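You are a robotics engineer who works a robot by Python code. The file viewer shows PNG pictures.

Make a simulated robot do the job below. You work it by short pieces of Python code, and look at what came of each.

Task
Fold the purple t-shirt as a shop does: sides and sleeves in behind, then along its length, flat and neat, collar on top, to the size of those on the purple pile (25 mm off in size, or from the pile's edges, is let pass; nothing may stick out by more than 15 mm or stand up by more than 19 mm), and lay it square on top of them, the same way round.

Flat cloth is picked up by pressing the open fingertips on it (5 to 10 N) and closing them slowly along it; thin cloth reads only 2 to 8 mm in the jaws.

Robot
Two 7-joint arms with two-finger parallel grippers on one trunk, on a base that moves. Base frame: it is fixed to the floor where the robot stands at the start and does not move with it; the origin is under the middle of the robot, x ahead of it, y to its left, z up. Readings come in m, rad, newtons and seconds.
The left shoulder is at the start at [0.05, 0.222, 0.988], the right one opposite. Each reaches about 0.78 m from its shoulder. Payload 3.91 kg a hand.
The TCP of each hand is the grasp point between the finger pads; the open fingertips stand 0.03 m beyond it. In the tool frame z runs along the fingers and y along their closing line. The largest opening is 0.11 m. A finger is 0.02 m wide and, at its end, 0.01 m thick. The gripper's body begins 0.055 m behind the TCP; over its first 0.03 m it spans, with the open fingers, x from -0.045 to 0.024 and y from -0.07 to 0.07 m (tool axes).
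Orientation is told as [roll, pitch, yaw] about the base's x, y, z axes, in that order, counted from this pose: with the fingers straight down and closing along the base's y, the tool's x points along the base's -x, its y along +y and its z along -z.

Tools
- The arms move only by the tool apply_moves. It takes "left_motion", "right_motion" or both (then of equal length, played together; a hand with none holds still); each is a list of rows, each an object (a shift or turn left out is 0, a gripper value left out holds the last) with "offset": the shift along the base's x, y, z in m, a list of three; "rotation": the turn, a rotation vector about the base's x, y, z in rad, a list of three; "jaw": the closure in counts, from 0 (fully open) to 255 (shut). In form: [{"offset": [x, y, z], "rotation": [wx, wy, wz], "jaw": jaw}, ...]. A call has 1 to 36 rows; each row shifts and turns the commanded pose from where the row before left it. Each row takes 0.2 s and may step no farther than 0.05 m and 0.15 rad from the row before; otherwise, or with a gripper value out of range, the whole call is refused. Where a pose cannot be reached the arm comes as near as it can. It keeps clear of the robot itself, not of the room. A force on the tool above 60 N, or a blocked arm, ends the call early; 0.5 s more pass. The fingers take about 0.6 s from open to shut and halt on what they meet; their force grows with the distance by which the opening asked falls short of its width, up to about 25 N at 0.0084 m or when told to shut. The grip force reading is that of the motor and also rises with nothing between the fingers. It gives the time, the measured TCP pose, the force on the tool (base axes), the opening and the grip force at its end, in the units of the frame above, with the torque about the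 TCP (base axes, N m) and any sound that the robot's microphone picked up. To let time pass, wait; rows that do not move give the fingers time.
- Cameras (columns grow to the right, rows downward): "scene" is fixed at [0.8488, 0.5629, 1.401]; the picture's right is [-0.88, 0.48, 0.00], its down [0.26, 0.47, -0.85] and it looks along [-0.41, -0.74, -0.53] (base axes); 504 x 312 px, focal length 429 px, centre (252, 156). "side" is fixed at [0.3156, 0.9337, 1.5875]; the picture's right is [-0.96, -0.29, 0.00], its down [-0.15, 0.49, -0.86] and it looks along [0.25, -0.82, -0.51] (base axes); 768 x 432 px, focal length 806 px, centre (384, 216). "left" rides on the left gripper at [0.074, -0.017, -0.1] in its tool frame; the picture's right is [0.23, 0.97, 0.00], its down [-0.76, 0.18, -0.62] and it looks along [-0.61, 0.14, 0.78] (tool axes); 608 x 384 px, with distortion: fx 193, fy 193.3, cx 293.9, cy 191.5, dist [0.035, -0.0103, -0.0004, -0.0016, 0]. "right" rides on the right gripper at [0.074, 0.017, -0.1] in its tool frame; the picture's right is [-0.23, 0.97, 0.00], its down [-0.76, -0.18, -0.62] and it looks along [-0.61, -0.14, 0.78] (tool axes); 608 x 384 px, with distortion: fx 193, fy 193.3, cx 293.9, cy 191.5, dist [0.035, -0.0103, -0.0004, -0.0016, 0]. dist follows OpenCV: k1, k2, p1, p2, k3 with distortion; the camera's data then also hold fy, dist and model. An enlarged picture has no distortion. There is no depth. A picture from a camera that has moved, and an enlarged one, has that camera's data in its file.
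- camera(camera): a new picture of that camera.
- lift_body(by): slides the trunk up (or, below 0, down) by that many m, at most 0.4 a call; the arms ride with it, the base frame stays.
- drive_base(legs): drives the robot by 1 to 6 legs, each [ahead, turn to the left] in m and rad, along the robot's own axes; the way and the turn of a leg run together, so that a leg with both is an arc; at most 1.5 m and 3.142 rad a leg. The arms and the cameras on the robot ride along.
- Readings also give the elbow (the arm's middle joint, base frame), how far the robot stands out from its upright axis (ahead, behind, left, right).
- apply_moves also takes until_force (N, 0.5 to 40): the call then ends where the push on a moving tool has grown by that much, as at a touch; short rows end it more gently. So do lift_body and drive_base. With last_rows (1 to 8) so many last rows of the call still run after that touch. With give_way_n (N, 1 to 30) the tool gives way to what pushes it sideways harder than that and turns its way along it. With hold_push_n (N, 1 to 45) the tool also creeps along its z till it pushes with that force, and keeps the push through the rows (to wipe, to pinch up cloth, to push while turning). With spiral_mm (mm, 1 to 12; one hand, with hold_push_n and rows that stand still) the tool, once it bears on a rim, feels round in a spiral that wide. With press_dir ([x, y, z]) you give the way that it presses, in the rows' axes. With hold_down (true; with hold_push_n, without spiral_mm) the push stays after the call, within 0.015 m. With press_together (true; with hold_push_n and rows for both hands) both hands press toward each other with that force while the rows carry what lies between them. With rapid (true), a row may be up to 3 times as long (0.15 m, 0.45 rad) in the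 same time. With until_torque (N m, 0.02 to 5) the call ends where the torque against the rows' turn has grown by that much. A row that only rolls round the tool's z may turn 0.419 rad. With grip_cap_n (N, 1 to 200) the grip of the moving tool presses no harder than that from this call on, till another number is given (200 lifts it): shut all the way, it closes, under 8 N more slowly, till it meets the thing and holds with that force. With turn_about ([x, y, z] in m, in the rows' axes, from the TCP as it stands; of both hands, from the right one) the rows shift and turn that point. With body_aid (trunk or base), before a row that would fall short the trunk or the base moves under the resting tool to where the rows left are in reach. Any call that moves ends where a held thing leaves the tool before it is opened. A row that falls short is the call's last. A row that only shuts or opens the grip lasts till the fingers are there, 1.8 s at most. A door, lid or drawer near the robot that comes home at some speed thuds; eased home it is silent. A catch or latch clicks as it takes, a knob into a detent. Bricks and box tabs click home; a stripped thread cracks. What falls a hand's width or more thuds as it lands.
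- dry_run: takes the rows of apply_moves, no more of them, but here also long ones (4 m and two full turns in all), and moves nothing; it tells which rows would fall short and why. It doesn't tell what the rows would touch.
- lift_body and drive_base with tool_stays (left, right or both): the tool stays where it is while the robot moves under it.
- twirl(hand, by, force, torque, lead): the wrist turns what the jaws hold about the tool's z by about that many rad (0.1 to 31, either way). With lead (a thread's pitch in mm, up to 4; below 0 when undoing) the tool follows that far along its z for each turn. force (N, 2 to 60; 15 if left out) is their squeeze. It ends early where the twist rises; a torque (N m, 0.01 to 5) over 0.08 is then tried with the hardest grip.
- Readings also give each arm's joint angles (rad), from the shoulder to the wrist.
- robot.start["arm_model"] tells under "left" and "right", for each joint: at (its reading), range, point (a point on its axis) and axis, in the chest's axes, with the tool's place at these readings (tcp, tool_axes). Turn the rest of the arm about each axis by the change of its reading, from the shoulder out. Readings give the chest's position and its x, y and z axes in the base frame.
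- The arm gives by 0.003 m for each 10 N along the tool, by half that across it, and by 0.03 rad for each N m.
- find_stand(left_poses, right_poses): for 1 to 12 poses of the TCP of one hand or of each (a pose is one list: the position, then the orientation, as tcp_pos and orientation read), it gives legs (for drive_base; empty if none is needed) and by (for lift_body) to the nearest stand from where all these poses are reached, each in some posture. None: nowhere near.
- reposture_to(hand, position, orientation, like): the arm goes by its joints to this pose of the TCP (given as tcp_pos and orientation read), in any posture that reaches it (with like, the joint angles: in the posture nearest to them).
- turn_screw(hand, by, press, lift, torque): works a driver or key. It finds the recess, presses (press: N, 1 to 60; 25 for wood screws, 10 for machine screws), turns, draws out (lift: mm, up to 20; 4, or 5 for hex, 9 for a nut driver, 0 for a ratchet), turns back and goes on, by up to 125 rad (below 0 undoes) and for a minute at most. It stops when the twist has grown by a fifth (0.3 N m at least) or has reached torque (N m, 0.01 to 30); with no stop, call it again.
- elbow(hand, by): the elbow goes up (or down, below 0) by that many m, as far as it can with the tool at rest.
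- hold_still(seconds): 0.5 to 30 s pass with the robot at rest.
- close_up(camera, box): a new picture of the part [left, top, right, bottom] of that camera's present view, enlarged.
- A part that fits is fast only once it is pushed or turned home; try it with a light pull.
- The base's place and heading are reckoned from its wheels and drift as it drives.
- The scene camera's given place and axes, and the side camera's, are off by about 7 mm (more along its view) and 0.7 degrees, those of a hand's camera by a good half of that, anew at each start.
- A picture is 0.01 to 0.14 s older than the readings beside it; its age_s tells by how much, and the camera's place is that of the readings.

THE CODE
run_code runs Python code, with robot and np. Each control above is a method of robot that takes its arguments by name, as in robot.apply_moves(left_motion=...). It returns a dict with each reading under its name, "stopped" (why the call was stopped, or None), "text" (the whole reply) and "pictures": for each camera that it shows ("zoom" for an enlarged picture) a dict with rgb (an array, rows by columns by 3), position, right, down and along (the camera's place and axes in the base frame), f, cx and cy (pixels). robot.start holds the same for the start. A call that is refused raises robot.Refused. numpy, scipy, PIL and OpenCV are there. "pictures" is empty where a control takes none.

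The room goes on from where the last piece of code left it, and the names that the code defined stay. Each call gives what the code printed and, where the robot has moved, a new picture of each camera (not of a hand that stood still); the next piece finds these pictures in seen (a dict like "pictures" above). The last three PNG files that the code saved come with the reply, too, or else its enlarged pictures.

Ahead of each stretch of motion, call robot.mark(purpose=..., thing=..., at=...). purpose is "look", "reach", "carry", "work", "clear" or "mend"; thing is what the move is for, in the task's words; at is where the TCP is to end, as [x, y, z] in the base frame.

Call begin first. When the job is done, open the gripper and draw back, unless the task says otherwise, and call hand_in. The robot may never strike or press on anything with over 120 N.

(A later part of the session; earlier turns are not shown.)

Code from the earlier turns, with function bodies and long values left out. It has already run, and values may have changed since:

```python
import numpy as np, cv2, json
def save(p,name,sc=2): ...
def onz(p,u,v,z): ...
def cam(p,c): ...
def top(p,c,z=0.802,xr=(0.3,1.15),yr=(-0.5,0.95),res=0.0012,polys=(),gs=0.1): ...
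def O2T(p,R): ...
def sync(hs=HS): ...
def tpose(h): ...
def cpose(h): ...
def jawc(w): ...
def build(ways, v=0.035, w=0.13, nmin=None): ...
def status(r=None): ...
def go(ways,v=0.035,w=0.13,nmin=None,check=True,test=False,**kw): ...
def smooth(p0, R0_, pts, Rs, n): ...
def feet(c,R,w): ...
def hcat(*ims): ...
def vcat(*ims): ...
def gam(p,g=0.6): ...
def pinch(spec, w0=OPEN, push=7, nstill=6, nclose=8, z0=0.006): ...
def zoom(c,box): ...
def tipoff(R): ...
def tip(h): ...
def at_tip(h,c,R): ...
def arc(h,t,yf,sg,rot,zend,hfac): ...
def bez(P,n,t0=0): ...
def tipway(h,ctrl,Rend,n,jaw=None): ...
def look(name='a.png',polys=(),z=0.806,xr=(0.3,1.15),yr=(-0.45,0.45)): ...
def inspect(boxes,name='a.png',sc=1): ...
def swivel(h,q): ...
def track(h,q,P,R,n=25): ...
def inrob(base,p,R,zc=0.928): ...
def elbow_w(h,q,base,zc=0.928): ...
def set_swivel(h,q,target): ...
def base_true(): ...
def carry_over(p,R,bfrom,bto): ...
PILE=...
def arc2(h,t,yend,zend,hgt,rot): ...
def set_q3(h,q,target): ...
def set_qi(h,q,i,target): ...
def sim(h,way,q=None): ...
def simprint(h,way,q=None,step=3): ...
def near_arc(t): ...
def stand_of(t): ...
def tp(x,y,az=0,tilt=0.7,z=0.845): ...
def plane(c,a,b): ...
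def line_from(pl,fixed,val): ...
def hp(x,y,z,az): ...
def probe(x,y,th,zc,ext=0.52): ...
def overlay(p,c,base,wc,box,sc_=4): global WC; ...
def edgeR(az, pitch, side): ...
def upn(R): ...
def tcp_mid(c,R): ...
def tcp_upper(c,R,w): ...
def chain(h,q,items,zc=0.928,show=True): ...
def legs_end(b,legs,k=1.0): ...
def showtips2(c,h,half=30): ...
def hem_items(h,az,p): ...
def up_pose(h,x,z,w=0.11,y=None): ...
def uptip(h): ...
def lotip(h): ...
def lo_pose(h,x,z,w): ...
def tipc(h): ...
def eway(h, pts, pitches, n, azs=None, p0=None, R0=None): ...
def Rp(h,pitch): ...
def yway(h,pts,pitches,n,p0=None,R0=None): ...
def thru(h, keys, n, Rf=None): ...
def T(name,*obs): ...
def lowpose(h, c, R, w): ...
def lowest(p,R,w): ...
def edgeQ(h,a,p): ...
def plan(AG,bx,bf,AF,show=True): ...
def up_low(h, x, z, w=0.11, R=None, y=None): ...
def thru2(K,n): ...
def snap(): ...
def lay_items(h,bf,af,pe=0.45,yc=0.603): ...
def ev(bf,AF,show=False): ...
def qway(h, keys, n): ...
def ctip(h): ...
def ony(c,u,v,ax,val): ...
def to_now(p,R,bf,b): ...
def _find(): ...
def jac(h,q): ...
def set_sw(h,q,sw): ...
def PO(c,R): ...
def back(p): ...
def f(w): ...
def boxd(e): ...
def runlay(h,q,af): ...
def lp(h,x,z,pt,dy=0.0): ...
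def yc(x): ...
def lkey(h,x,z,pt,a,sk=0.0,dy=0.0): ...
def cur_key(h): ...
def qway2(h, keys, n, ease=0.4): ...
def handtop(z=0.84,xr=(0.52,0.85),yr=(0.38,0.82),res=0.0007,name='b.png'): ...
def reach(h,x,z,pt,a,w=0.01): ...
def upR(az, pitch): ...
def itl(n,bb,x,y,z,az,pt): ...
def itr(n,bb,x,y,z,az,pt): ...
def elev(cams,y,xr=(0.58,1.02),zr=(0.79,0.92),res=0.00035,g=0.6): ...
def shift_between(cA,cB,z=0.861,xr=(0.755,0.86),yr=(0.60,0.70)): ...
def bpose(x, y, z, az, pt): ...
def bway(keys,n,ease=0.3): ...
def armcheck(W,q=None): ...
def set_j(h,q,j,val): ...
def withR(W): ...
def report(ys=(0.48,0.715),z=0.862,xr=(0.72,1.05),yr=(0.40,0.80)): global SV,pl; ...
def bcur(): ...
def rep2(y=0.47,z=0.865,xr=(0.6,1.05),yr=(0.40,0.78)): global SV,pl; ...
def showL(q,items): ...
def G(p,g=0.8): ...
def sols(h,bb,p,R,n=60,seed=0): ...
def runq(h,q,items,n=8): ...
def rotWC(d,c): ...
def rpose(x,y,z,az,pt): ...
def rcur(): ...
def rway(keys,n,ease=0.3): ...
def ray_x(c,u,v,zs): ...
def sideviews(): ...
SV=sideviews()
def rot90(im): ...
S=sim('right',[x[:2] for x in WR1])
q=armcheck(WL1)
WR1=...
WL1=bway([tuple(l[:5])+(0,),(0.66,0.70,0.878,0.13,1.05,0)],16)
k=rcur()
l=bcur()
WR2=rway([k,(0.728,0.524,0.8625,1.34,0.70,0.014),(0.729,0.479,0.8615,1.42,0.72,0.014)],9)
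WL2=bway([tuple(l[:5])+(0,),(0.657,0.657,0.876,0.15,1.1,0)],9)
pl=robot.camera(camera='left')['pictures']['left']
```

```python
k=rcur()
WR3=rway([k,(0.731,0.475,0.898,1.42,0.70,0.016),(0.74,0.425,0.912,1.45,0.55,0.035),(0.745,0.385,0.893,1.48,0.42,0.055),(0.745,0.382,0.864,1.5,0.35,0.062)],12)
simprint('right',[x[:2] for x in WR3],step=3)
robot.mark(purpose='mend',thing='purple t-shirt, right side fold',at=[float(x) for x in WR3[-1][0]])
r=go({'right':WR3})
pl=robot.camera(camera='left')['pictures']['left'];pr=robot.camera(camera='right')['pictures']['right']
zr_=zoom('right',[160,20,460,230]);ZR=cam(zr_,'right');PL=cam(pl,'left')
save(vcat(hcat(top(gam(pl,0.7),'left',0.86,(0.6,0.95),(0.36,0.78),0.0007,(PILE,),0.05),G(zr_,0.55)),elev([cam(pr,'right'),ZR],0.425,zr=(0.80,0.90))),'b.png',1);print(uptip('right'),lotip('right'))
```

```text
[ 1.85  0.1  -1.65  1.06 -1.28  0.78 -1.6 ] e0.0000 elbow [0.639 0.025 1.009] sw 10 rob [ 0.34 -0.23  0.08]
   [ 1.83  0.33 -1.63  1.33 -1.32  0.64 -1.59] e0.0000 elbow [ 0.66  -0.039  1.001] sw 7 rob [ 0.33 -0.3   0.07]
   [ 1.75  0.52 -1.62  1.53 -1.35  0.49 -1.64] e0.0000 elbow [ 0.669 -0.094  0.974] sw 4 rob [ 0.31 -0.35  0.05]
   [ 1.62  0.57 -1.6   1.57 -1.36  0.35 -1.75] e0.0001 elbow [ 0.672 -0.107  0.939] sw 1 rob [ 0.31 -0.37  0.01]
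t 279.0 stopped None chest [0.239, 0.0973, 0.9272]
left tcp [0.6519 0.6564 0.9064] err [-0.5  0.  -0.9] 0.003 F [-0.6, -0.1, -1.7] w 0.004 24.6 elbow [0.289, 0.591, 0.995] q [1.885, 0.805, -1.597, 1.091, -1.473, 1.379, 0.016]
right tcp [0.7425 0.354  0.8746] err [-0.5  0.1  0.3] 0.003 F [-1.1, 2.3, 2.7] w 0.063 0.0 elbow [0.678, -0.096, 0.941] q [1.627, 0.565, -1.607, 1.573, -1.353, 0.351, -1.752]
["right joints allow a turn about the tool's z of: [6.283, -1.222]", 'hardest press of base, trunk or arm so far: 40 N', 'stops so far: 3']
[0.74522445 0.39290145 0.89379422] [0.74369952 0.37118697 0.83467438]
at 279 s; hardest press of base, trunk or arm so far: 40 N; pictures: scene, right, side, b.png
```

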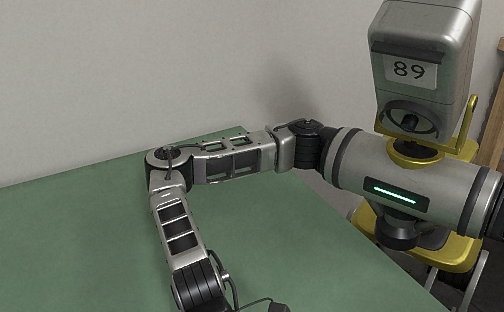

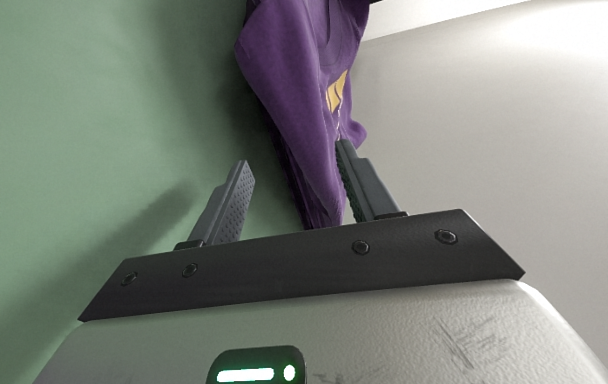

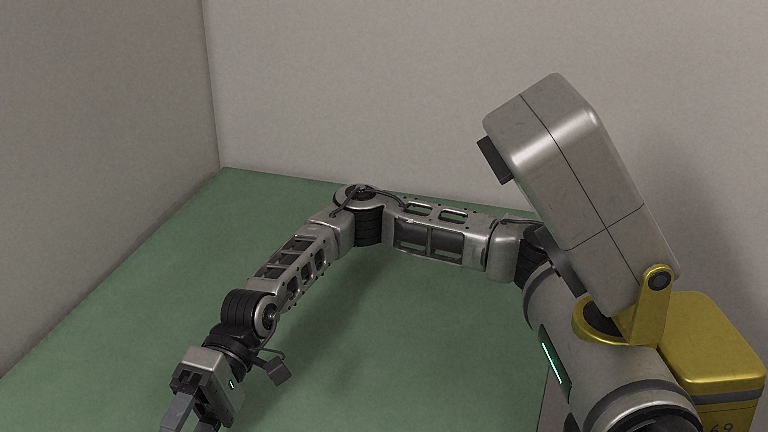

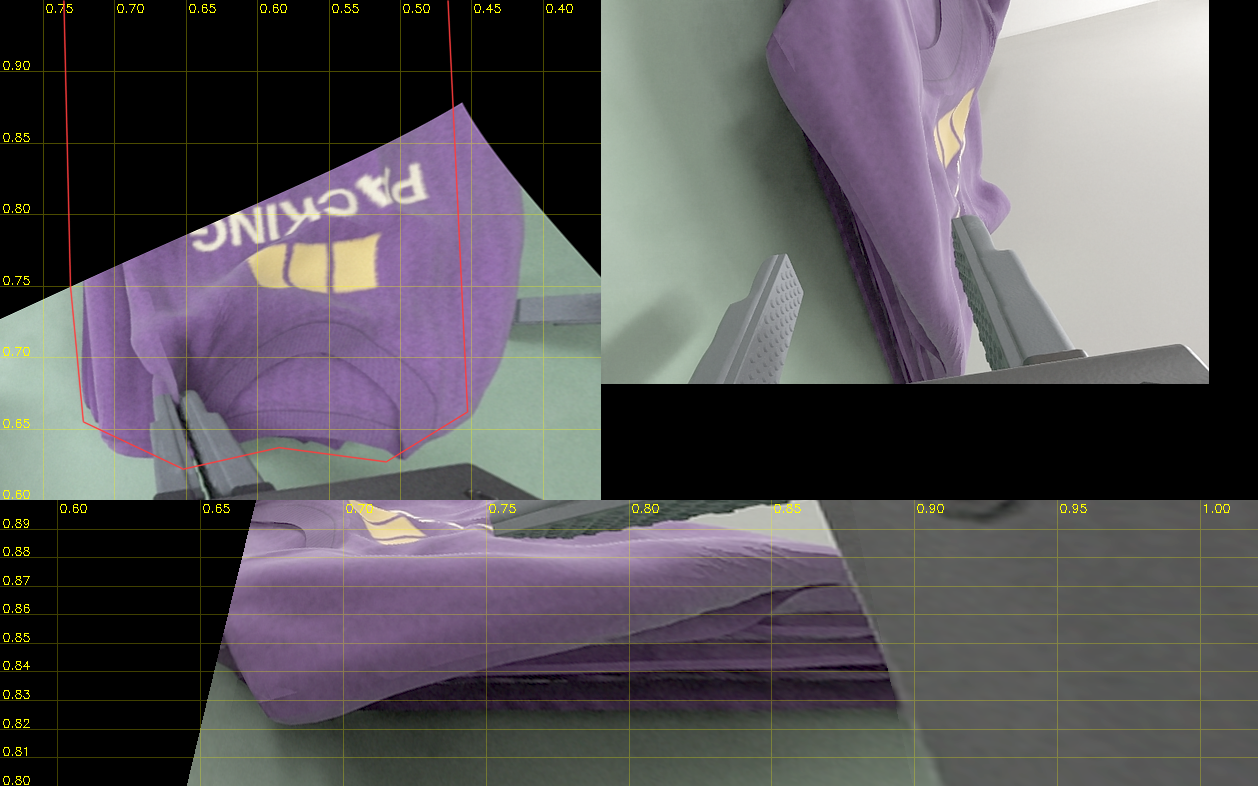

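```python
R=edgeR(1.52,0.32,1)
keys=[((0.748,0.40,0.833),0.058),((0.751,0.424,0.833),0.055),((0.752,0.436,0.841),0.05),((0.752,0.441,0.85),0.042),((0.752,0.442,0.853),0.03),((0.752,0.442,0.854),0.02),((0.752,0.442,0.854),0.011),((0.752,0.442,0.854),0.004)]
WR4=[(*lowpose('right',c,R,w),jawc(w) if w>0.005 else 255) for c,w in keys]
WR4.append(WR4[-1])
simprint('right',[x[:2] for x in WR4],step=3)
robot.mark(purpose='mend',thing='purple t-shirt, right side fold',at=[float(x) for x in WR4[-1][0]])
r=go({'right':WR4},v=0.02)
pl=robot.camera(camera='left')['pictures']['left']
save(hcat(top(gam(pl,0.7),'left',0.86,(0.6,0.95),(0.36,0.78),0.0007,(PILE,),0.05),G(zoom('right',[130,10,470,230]),0.55)),'c.png',1);print(np.round(rcur(),3))
```

```text
[ 1.55  0.36 -1.51  1.31 -1.27  0.39 -1.93] e0.0000 elbow [ 0.67  -0.044  0.922] sw -2 rob [ 0.34 -0.31 -0.01]
   [ 1.55  0.35 -1.51  1.31 -1.27  0.38 -1.93] e0.0000 elbow [ 0.67  -0.043  0.922] sw -3 rob [ 0.34 -0.31 -0.01]
   [ 1.53  0.36 -1.52  1.32 -1.27  0.37 -1.93] e0.0000 elbow [ 0.67  -0.046  0.917] sw -3 rob [ 0.34 -0.31 -0.01]
t 281.5 stopped None chest [0.239, 0.0972, 0.9272]
left tcp [0.6519 0.6564 0.9064] err [-0.5  0.  -0.9] 0.003 F [-0.7, -0.6, -1.5] w 0.004 24.7 elbow [0.289, 0.591, 0.995] q [1.885, 0.805, -1.597, 1.091, -1.473, 1.379, 0.016]
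right tcp [0.7506 0.4144 0.8658] err [-0.   0.2  0.5] 0.003 F [-0.7, 3.0, 5.3] w 0.0065 12.8 elbow [0.675, -0.034, 0.915] q [1.524, 0.358, -1.504, 1.318, -1.281, 0.379, -1.934]
["right joints allow a turn about the tool's z of: [6.283, -1.047]", 'hardest press of base, trunk or arm so far: 40 N', 'stops so far: 3']
[0.752 0.443 0.856 1.52  0.32  0.006]
at 282 s; hardest press of base, trunk or arm so far: 40 N; pictures: scene, right, side, c.png
```

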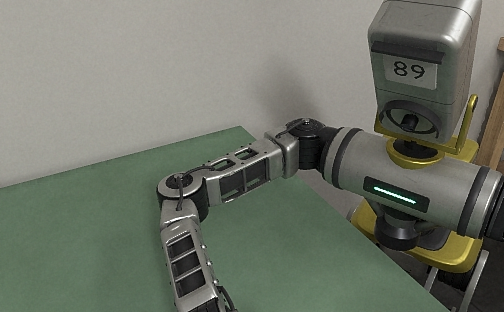

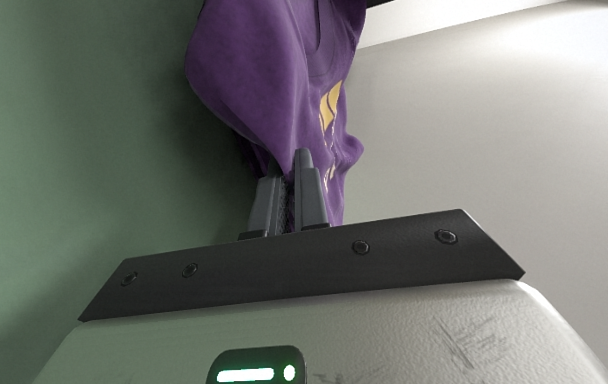

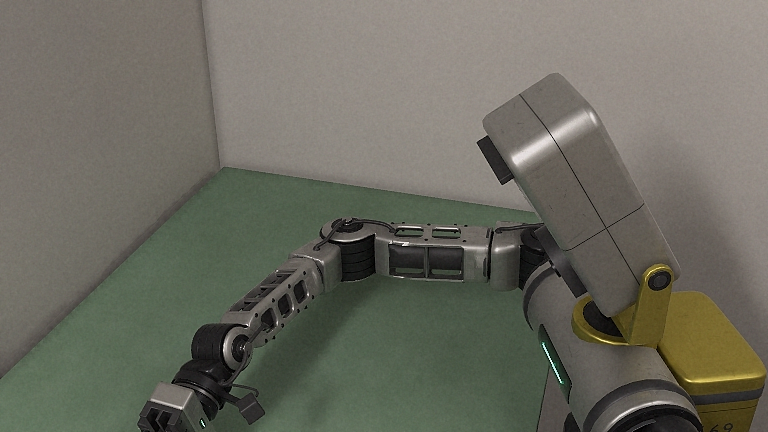

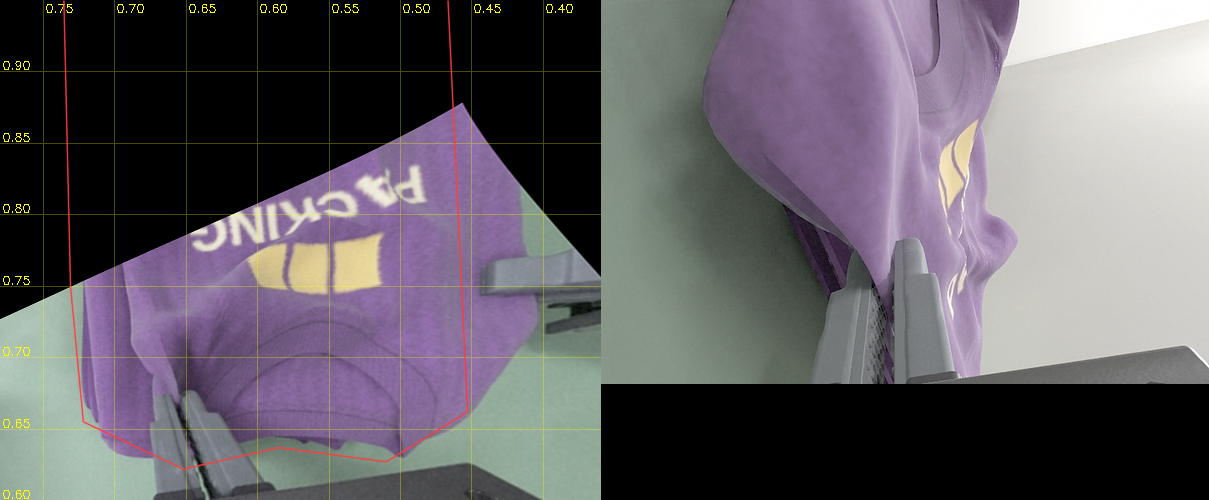

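```python
k=rcur();l=bcur()
WR5=rway([tuple(k[:5])+(0,),(0.751,0.449,0.87,1.52,0.32,0),(0.749,0.472,0.873,1.5,0.32,0),(0.748,0.494,0.869,1.48,0.32,0)],11)
WL5=bway([tuple(l[:5])+(0,),(0.664,0.704,0.876,0.13,1.05,0)],11);armcheck(WL5)
simprint('right',[x[:2] for x in WR5],step=5)
robot.mark(purpose='mend',thing='purple t-shirt, right side fold',at=[float(x) for x in WR5[-1][0]])
r=go({'right':WR5,'left':WL5})
pl=robot.camera(camera='left')['pictures']['left']
save(hcat(top(gam(pl,0.7),'left',0.865,(0.6,0.95),(0.36,0.78),0.0007,(PILE,),0.05),G(zoom('right',[100,0,500,240]),0.55)),'d.png',1);print(np.round(rcur(),3))
```

```text
over shirt 0.140 elbow over table 0.125 box 0.142 err 0.0000 margin 0.63
   [ 1.54  0.36 -1.51  1.32 -1.28  0.38 -1.92] e0.0000 elbow [ 0.67  -0.044  0.919] sw -3 rob [ 0.34 -0.31 -0.01]
   [ 1.58  0.28 -1.53  1.24 -1.3   0.38 -1.87] e0.0000 elbow [ 0.666 -0.021  0.93 ] sw -1 rob [ 0.34 -0.28  0.  ]
   [ 1.58  0.18 -1.55  1.14 -1.32  0.35 -1.83] e0.0000 elbow [0.658 0.006 0.932] sw 0 rob [ 0.35 -0.26  0.  ]
t 284.3 stopped None chest [0.239, 0.0971, 0.9272]
left tcp [0.6572 0.7029 0.9071] err [-0.6 -0.3  0.1] 0.005 F [0.2, -3.4, -2.3] w 0.004 25.0 elbow [0.302, 0.587, 0.991] q [1.852, 0.763, -1.566, 0.864, -1.45, 1.346, -0.19]
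right tcp [0.745  0.4655 0.8792] err [-0.4 -0.1  0.8] 0.003 F [-0.7, 1.3, 3.1] w 0.0065 13.6 elbow [0.662, 0.017, 0.933] q [1.588, 0.182, -1.557, 1.145, -1.339, 0.354, -1.808]
["left joints allow a turn about the tool's z of: [2.793, -3.142]", "right joints allow a turn about the tool's z of: [6.283, -1.222]", 'hardest press of base, trunk or arm so far: 40 N', 'stops so far: 3']
[0.748 0.494 0.869 1.48  0.32  0.006]
at 284 s; hardest press of base, trunk or arm so far: 40 N; pictures: scene, right, left, side, d.png
```

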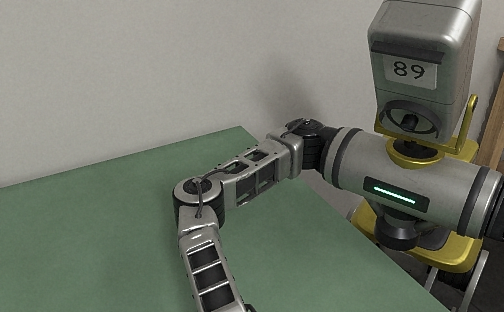

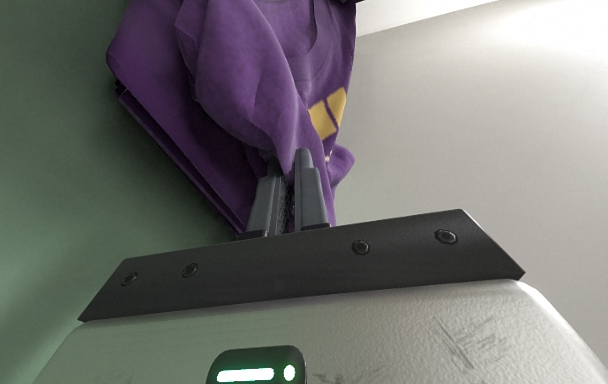

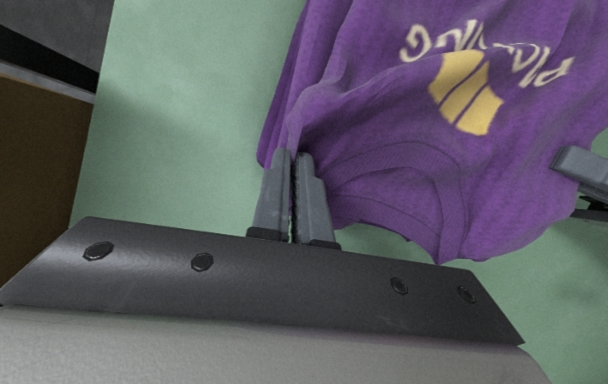

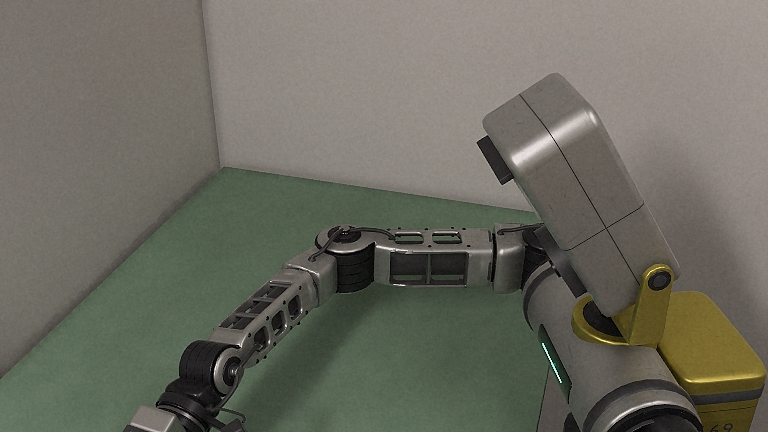

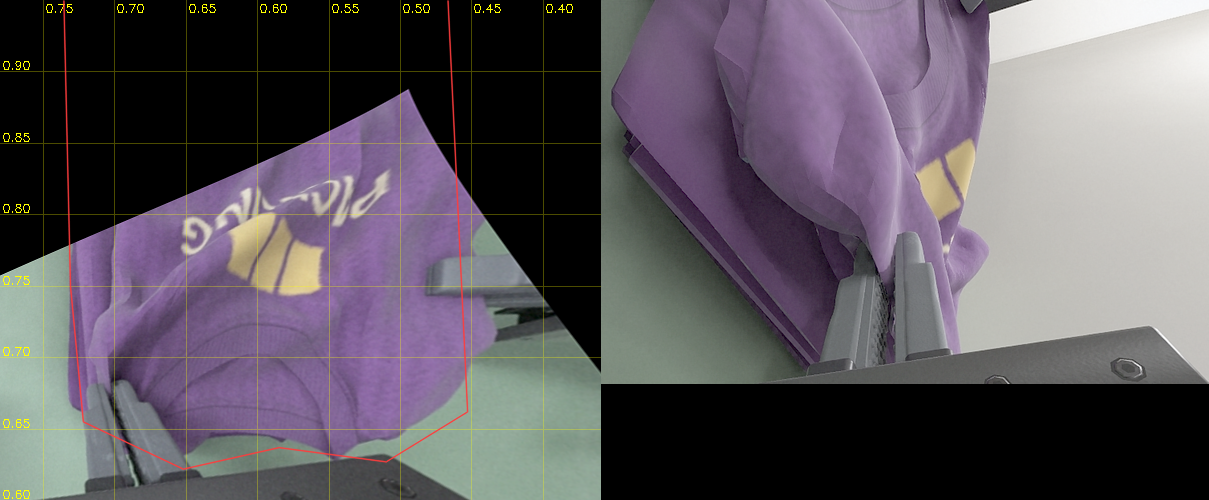

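```python
pr=robot.camera(camera='right')['pictures']['right'];PR=cam(pr,'right')
za=zoom('right',[90,0,330,152]);zb=zoom('right',[150,100,370,240]);zl=zoom('left',[400,120,608,280])
ZA=cam(za,'right');ZB=cam(zb,'right');ZL=cam(zl,'left')
save(vcat(hcat(G(za,0.5),G(zb,0.45)),hcat(G(zl,0.6),top(gam(pr,0.5),'right',0.84,(0.6,0.87),(0.42,0.62),0.0007,(PILE,),0.02))),'a.png',1);print(PR['position'])
```

```text
[0.66757716 0.38875816 0.92597358]
at 284 s; hardest press of base, trunk or arm so far: 40 N; pictures: a.png
```

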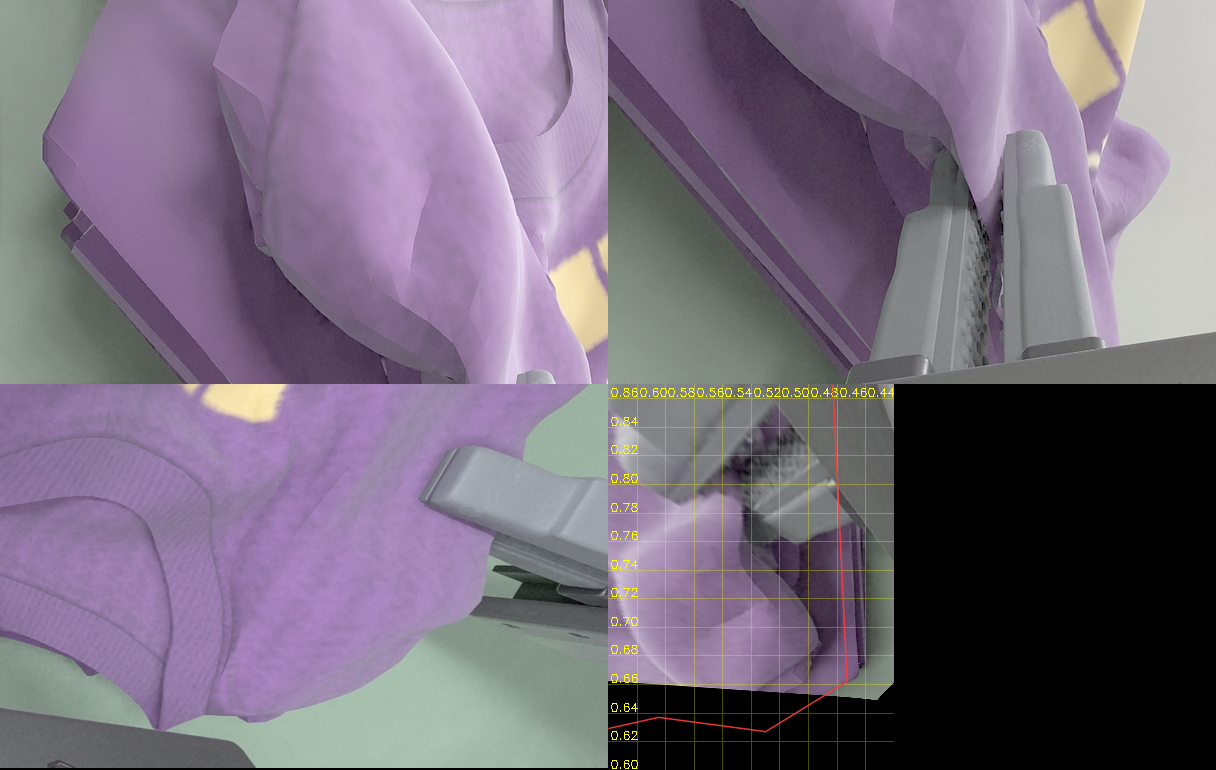

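```python
R=edgeR(1.48,0.32,1)
keys=[((0.748,0.493,0.864),0.018),((0.748,0.492,0.861),0.034),((0.748,0.484,0.858),0.04),((0.747,0.472,0.856),0.044),((0.747,0.458,0.854),0.048),((0.746,0.442,0.848),0.052),((0.745,0.42,0.842),0.058)]
WR6=[(*lowpose('right',c,R,w),jawc(w)) for c,w in keys]
p,Rr=WR6[-1][:2];t=p+0.03*Rr[:,2]
WR6+=rway([(*t,1.48,0.32,0.058),(0.72,0.35,0.876,1.44,0.28,0.085),(0.685,0.275,0.879,1.42,0.22,0.11)],7)
simprint('right',[x[:2] for x in WR6],step=3)
robot.mark(purpose='clear',thing='purple t-shirt, right side fold',at=[float(x) for x in WR6[-1][0]])
r=go({'right':WR6})
def rep3(name='a.png',ys=(0.47,0.70),z=0.865,xr=(0.6,1.0)):
    global SV,pl
    SV=sideviews();pl=robot.camera(camera='left')['pictures']['left']
    save(vcat(elev(SV,ys[0],zr=(0.81,0.92)),elev(SV,ys[1],zr=(0.83,0.93)),hcat(top(gam(pl,0.7),'left',z,xr,(0.40,0.78),0.0007,(PILE,),0.05),G(pl,0.7))),name,1)
rep3('b.png')
```

```text
[ 1.59  0.17 -1.54  1.12 -1.32  0.37 -1.83] e0.0000 elbow [0.657 0.01  0.934] sw -1 rob [ 0.35 -0.25  0.01]
   [ 1.62  0.29 -1.58  1.28 -1.36  0.34 -1.75] e0.0000 elbow [ 0.666 -0.024  0.941] sw 1 rob [ 0.34 -0.29  0.01]
   [ 1.68  0.48 -1.69  1.53 -1.49  0.25 -1.55] e0.0000 elbow [ 0.672 -0.082  0.955] sw 6 rob [ 0.32 -0.34  0.03]
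   [ 1.66  0.74 -1.65  1.87 -1.99  0.26 -1.08] e0.0001 elbow [ 0.664 -0.16   0.946] sw 3 rob [ 0.28 -0.41  0.02]
   [ 1.53  0.98 -1.52  2.14 -2.19  0.3  -0.95] e0.0001 elbow [ 0.639 -0.226  0.921] sw -1 rob [ 0.23 -0.46 -0.01]
t 287.5 stopped None chest [0.239, 0.0973, 0.9268]
left tcp [0.6573 0.703  0.9069] err [-0.5 -0.2 -0.1] 0.005 F [-0.1, -1.7, -0.4] w 0.004 25.3 elbow [0.302, 0.586, 0.993] q [1.864, 0.761, -1.592, 0.864, -1.433, 1.337, -0.19]
right tcp [0.6804 0.2459 0.8858] err [-0.2 -0.2  0.3] 0.004 F [-0.6, 3.1, 3.0] w 0.1102 0.0 elbow [0.647, -0.215, 0.923] q [1.546, 0.983, -1.538, 2.145, -2.196, 0.297, -0.934]
["right joints allow a turn about the tool's z of: [5.061, -2.793]", 'hardest press of base, trunk or arm so far: 40 N', 'stops so far: 3']
at 287 s; hardest press of base, trunk or arm so far: 40 N; pictures: scene, right, side, b.png
```

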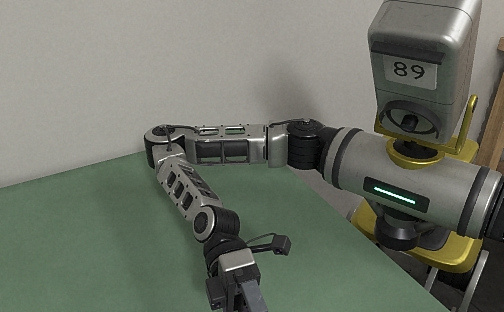

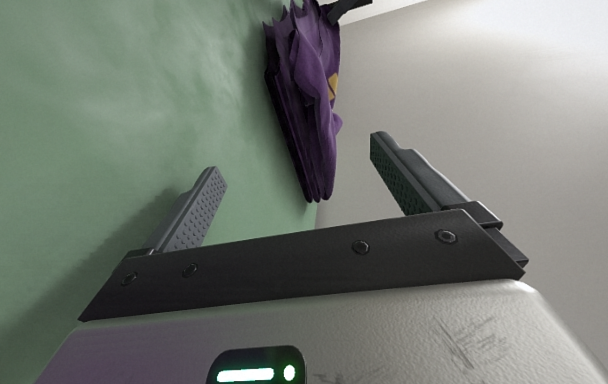

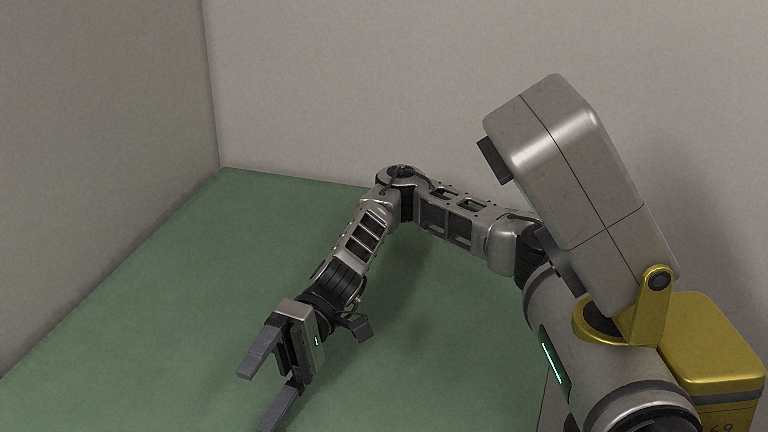

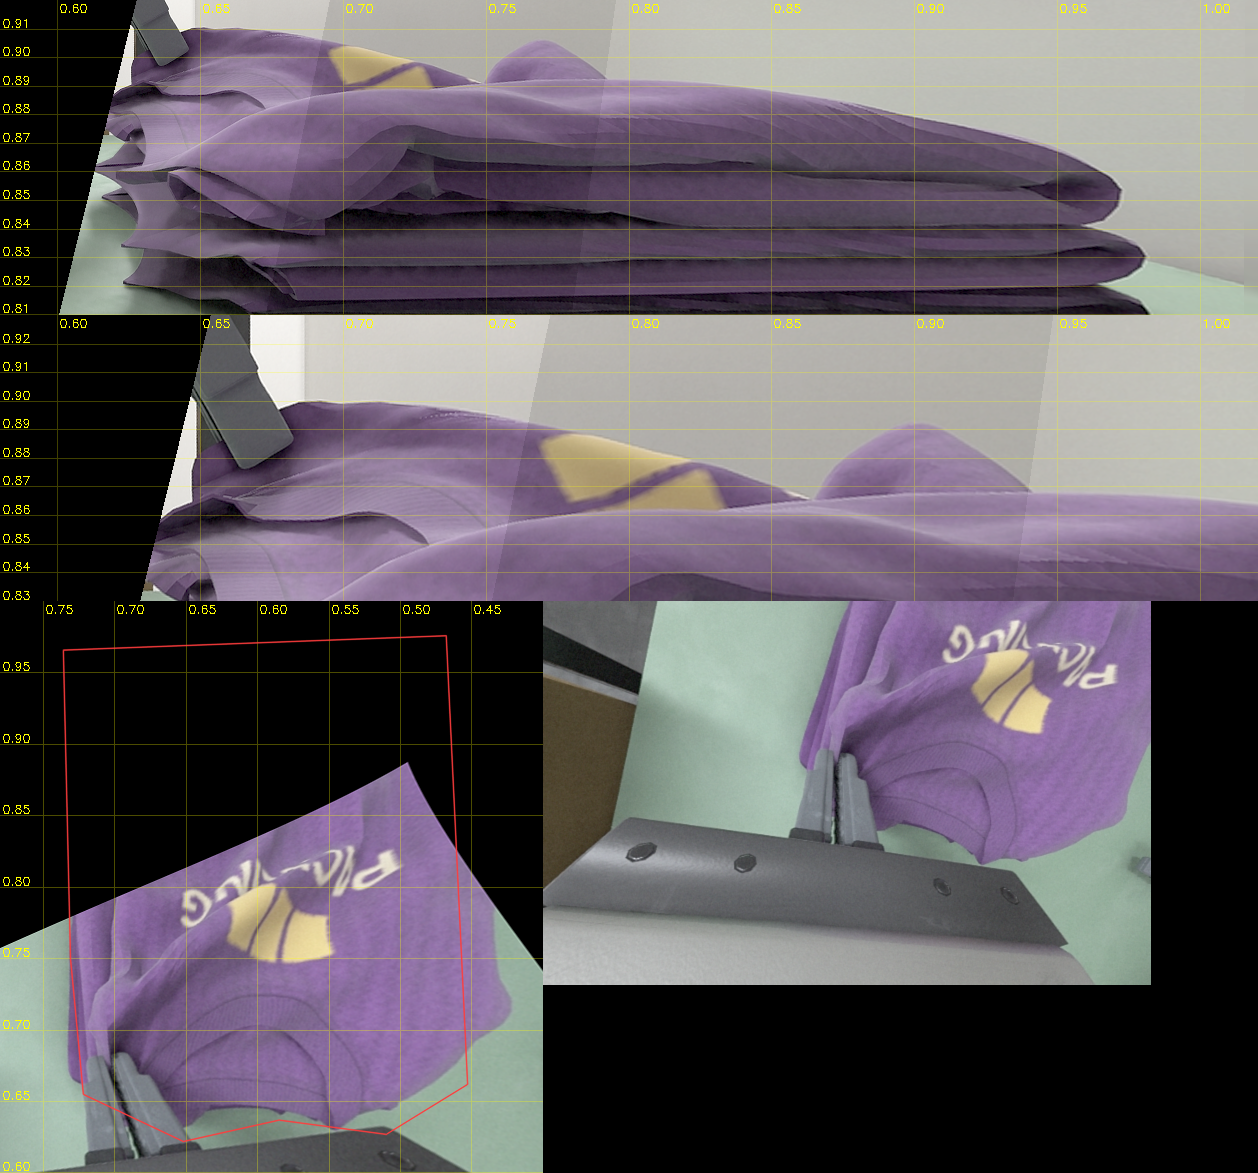

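```python
zl=zoom('left',[450,110,608,280]);ZL=cam(zl,'left')
za=zoom('right',[270,20,370,83]);zb=zoom('right',[275,65,375,128]);ZA=cam(za,'right');ZB=cam(zb,'right')
save(vcat(G(zl,0.6),hcat(G(za,0.45),G(zb,0.45))),'c.png',1);print(ZL['position'],ZA['position'])
def edge_y(cL,cams_z,xs):
    pass
im=robot.camera(camera='left')['pictures']['left'];PL=cam(im,'left')
rgb=im['rgb'].astype(int);m=(rgb[...,2]>rgb[...,1]+10)
for v in range(130,250,10):
    u=np.where(m[v,400:])[0].max()+400
    print(v,u,[onz(PL,u,v,z)[:2].round(3).tolist() for z in (0.85,0.86,0.87,0.88)])
```

```text
[0.67043247 0.71910492 1.0170923 ] [0.5980693  0.16965495 0.92422406]
130 607 [[0.806, 0.412], [0.798, 0.43], [0.79, 0.449], [0.782, 0.467]]
140 607 [[0.798, 0.406], [0.79, 0.425], [0.783, 0.444], [0.775, 0.462]]
150 601 [[0.787, 0.408], [0.78, 0.426], [0.773, 0.445], [0.766, 0.464]]
160 597 [[0.777, 0.407], [0.77, 0.425], [0.764, 0.444], [0.758, 0.463]]
170 593 [[0.766, 0.406], [0.761, 0.424], [0.755, 0.443], [0.749, 0.462]]
180 589 [[0.756, 0.405], [0.751, 0.423], [0.746, 0.442], [0.741, 0.461]]
190 585 [[0.745, 0.403], [0.741, 0.422], [0.736, 0.441], [0.732, 0.46]]
200 583 [[0.735, 0.399], [0.732, 0.419], [0.728, 0.438], [0.724, 0.457]]
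210 582 [[0.726, 0.394], [0.723, 0.414], [0.719, 0.433], [0.716, 0.453]]
220 575 [[0.714, 0.397], [0.711, 0.416], [0.709, 0.435], [0.706, 0.454]]
230 550 [[0.695, 0.421], [0.693, 0.439], [0.692, 0.457], [0.691, 0.475]]
240 534 [[0.68, 0.434], [0.679, 0.451], [0.679, 0.468], [0.678, 0.485]]
at 287 s; hardest press of base, trunk or arm so far: 40 N; pictures: c.png
```

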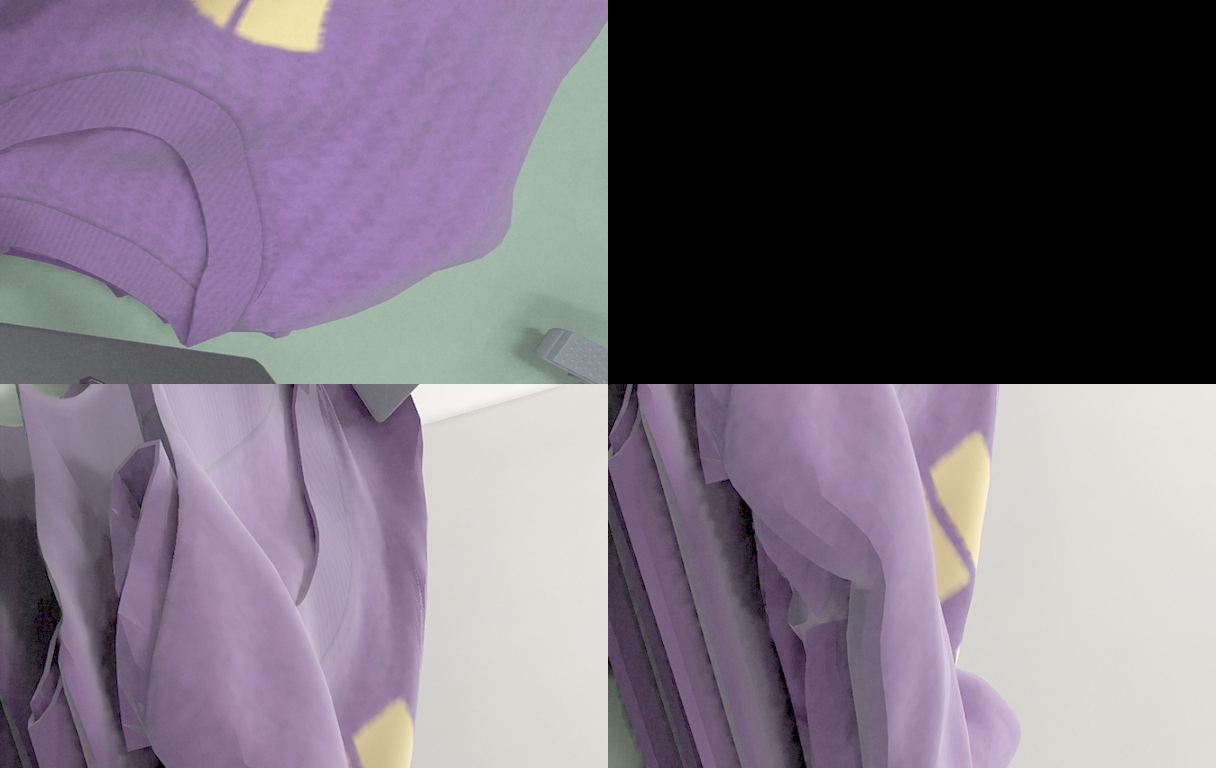

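```python
l=bcur()
WL7=bway([tuple(l[:5])+(0,),(0.669,0.709,0.861,0.1,1.05,0)],3)
WL7+=[(*bpose(0.669,0.709,0.861,0.1,1.05),jawc(w)) for w in (0.014,0.026,0.034)]
WL7+=bway([(0.669,0.709,0.861,0.1,1.05,0.034),(0.655,0.709,0.90,0.1,1.02,0.034),(0.655,0.68,0.97,0.12,0.88,0.034),(0.675,0.64,1.02,0.15,0.74,0.03)],9)
armcheck(WL7);simprint('left',[x[:2] for x in WL7],step=2)
```

```text
over shirt 0.125 elbow over table 0.120 box 0.120 err 0.0000 margin 0.63
   [ 1.85  0.75 -1.59  0.84 -1.42  1.33 -0.22] e0.0000 elbow [0.311 0.582 0.99 ] sw -4 rob [0.27 0.41 0.06]
   [ 1.83  0.74 -1.58  0.81 -1.41  1.32 -0.27] e0.0000 elbow [0.315 0.58  0.986] sw -4 rob [0.28 0.41 0.06]
   [ 1.83  0.74 -1.58  0.81 -1.41  1.32 -0.27] e0.0000 elbow [0.315 0.58  0.986] sw -4 rob [0.28 0.41 0.06]
   [ 1.86  0.77 -1.58  0.84 -1.41  1.34 -0.26] e0.0000 elbow [0.307 0.583 0.992] sw -5 rob [0.27 0.41 0.06]
   [ 1.93  0.78 -1.56  0.85 -1.41  1.37 -0.24] e0.0000 elbow [0.299 0.583 1.005] sw -8 rob [0.26 0.42 0.08]
   [ 1.99  0.83 -1.54  0.99 -1.43  1.35 -0.13] e0.0000 elbow [0.281 0.586 1.015] sw -10 rob [0.25 0.43 0.09]
   [ 2.04  0.85 -1.52  1.1  -1.46  1.31 -0.01] e0.0000 elbow [0.272 0.586 1.023] sw -11 rob [0.24 0.43 0.1 ]
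   [ 2.07  0.83 -1.51  1.16 -1.49  1.26  0.09] e0.0000 elbow [0.274 0.583 1.03 ] sw -10 rob [0.24 0.43 0.1 ]
at 287 s; hardest press of base, trunk or arm so far: 40 N; pictures: none, as the robot has not moved
```

```python
robot.mark(purpose='clear',thing='purple t-shirt, left shoulder',at=[float(x) for x in WL7[-1][0]])
r=go({'left':WL7})
rep3('d.png',xr=(0.6,1.02))
```

```text
t 291.1 stopped None chest [0.239, 0.0972, 0.9275]
left tcp [0.6586 0.6372 1.0479] err [-1.1 -0.5  0.3] 0.005 F [-0.6, -0.2, -2.1] w 0.031 0.1 elbow [0.265, 0.588, 1.031] q [2.075, 0.84, -1.529, 1.168, -1.48, 1.251, 0.087]
right tcp [0.6805 0.246  0.8859] err [-0.1 -0.1  0.4] 0.004 F [0.0, 2.8, 3.3] w 0.1102 0.0 elbow [0.647, -0.215, 0.924] q [1.546, 0.983, -1.539, 2.143, -2.194, 0.295, -0.937]
["left joints allow a turn about the tool's z of: [2.967, -2.967]", 'hardest press of base, trunk or arm so far: 40 N', 'stops so far: 3']
at 291 s; hardest press of base, trunk or arm so far: 40 N; pictures: scene, left, side, d.png
```

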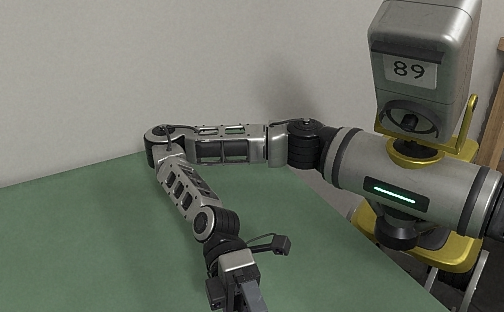

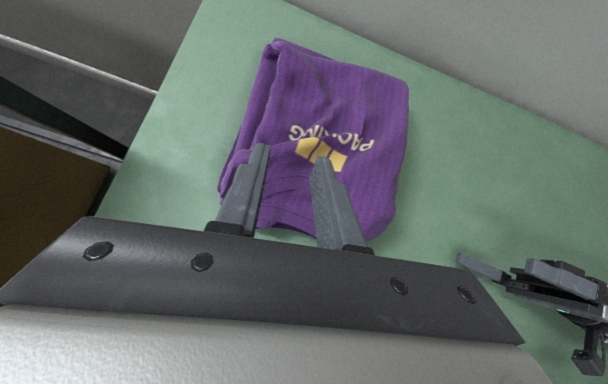

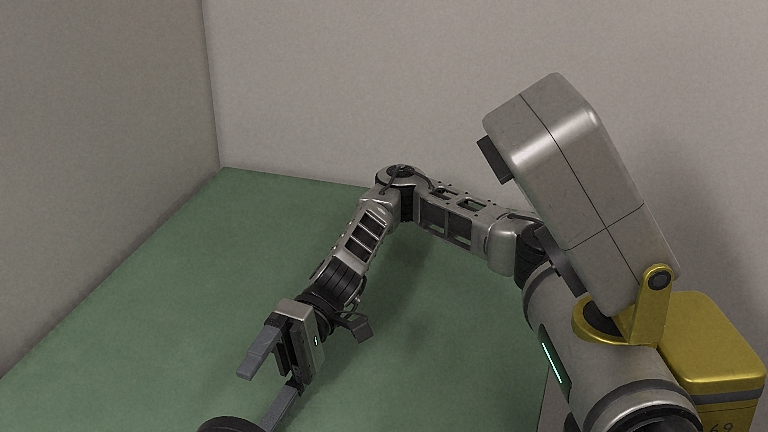

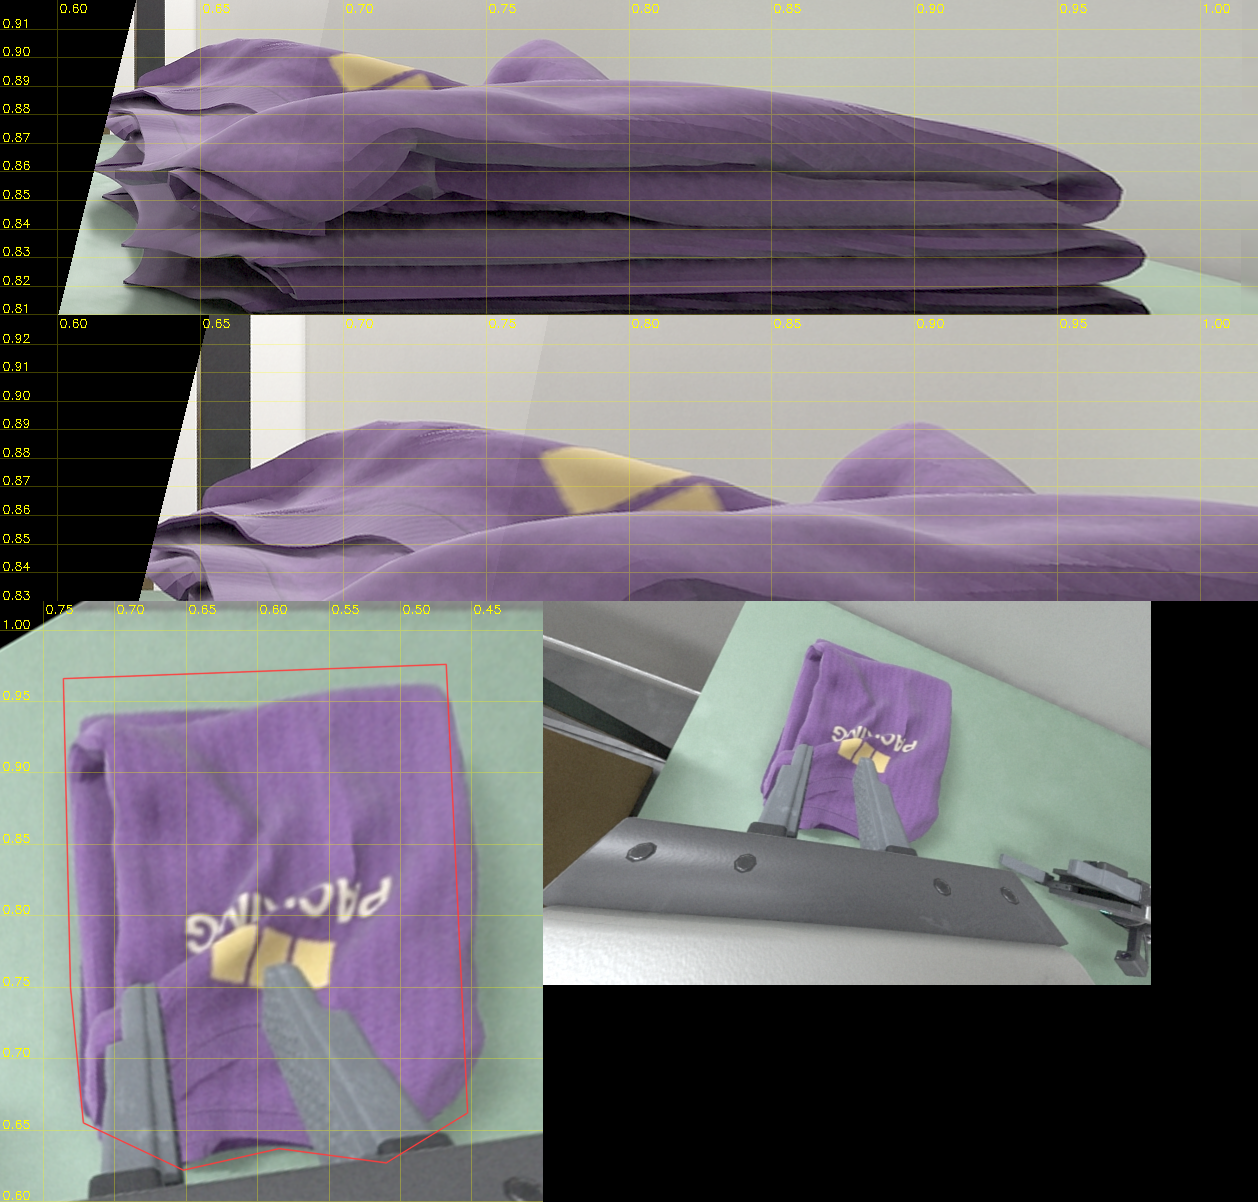

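```python
z1=zoom('left',[205,25,425,164]);z2=zoom('left',[205,110,425,249])
ZT1=cam(z1,'left');ZT2=cam(z2,'left');PLh=cam(pl,'left')
def enh(p,g=0.75,k=1.6):
    a=(p['rgb']/255.)**g;m=cv2.GaussianBlur(a,(0,0),25);return (np.clip(m+(a-m)*k,0,1)*255).astype(np.uint8)
save(np.vstack([cv2.resize(enh(z1),None,fx=1.7,fy=1.7),cv2.resize(enh(z2),None,fx=1.7,fy=1.7)]),'a.png',1)
```

```text
at 291 s; hardest press of base, trunk or arm so far: 40 N; pictures: a.png
```

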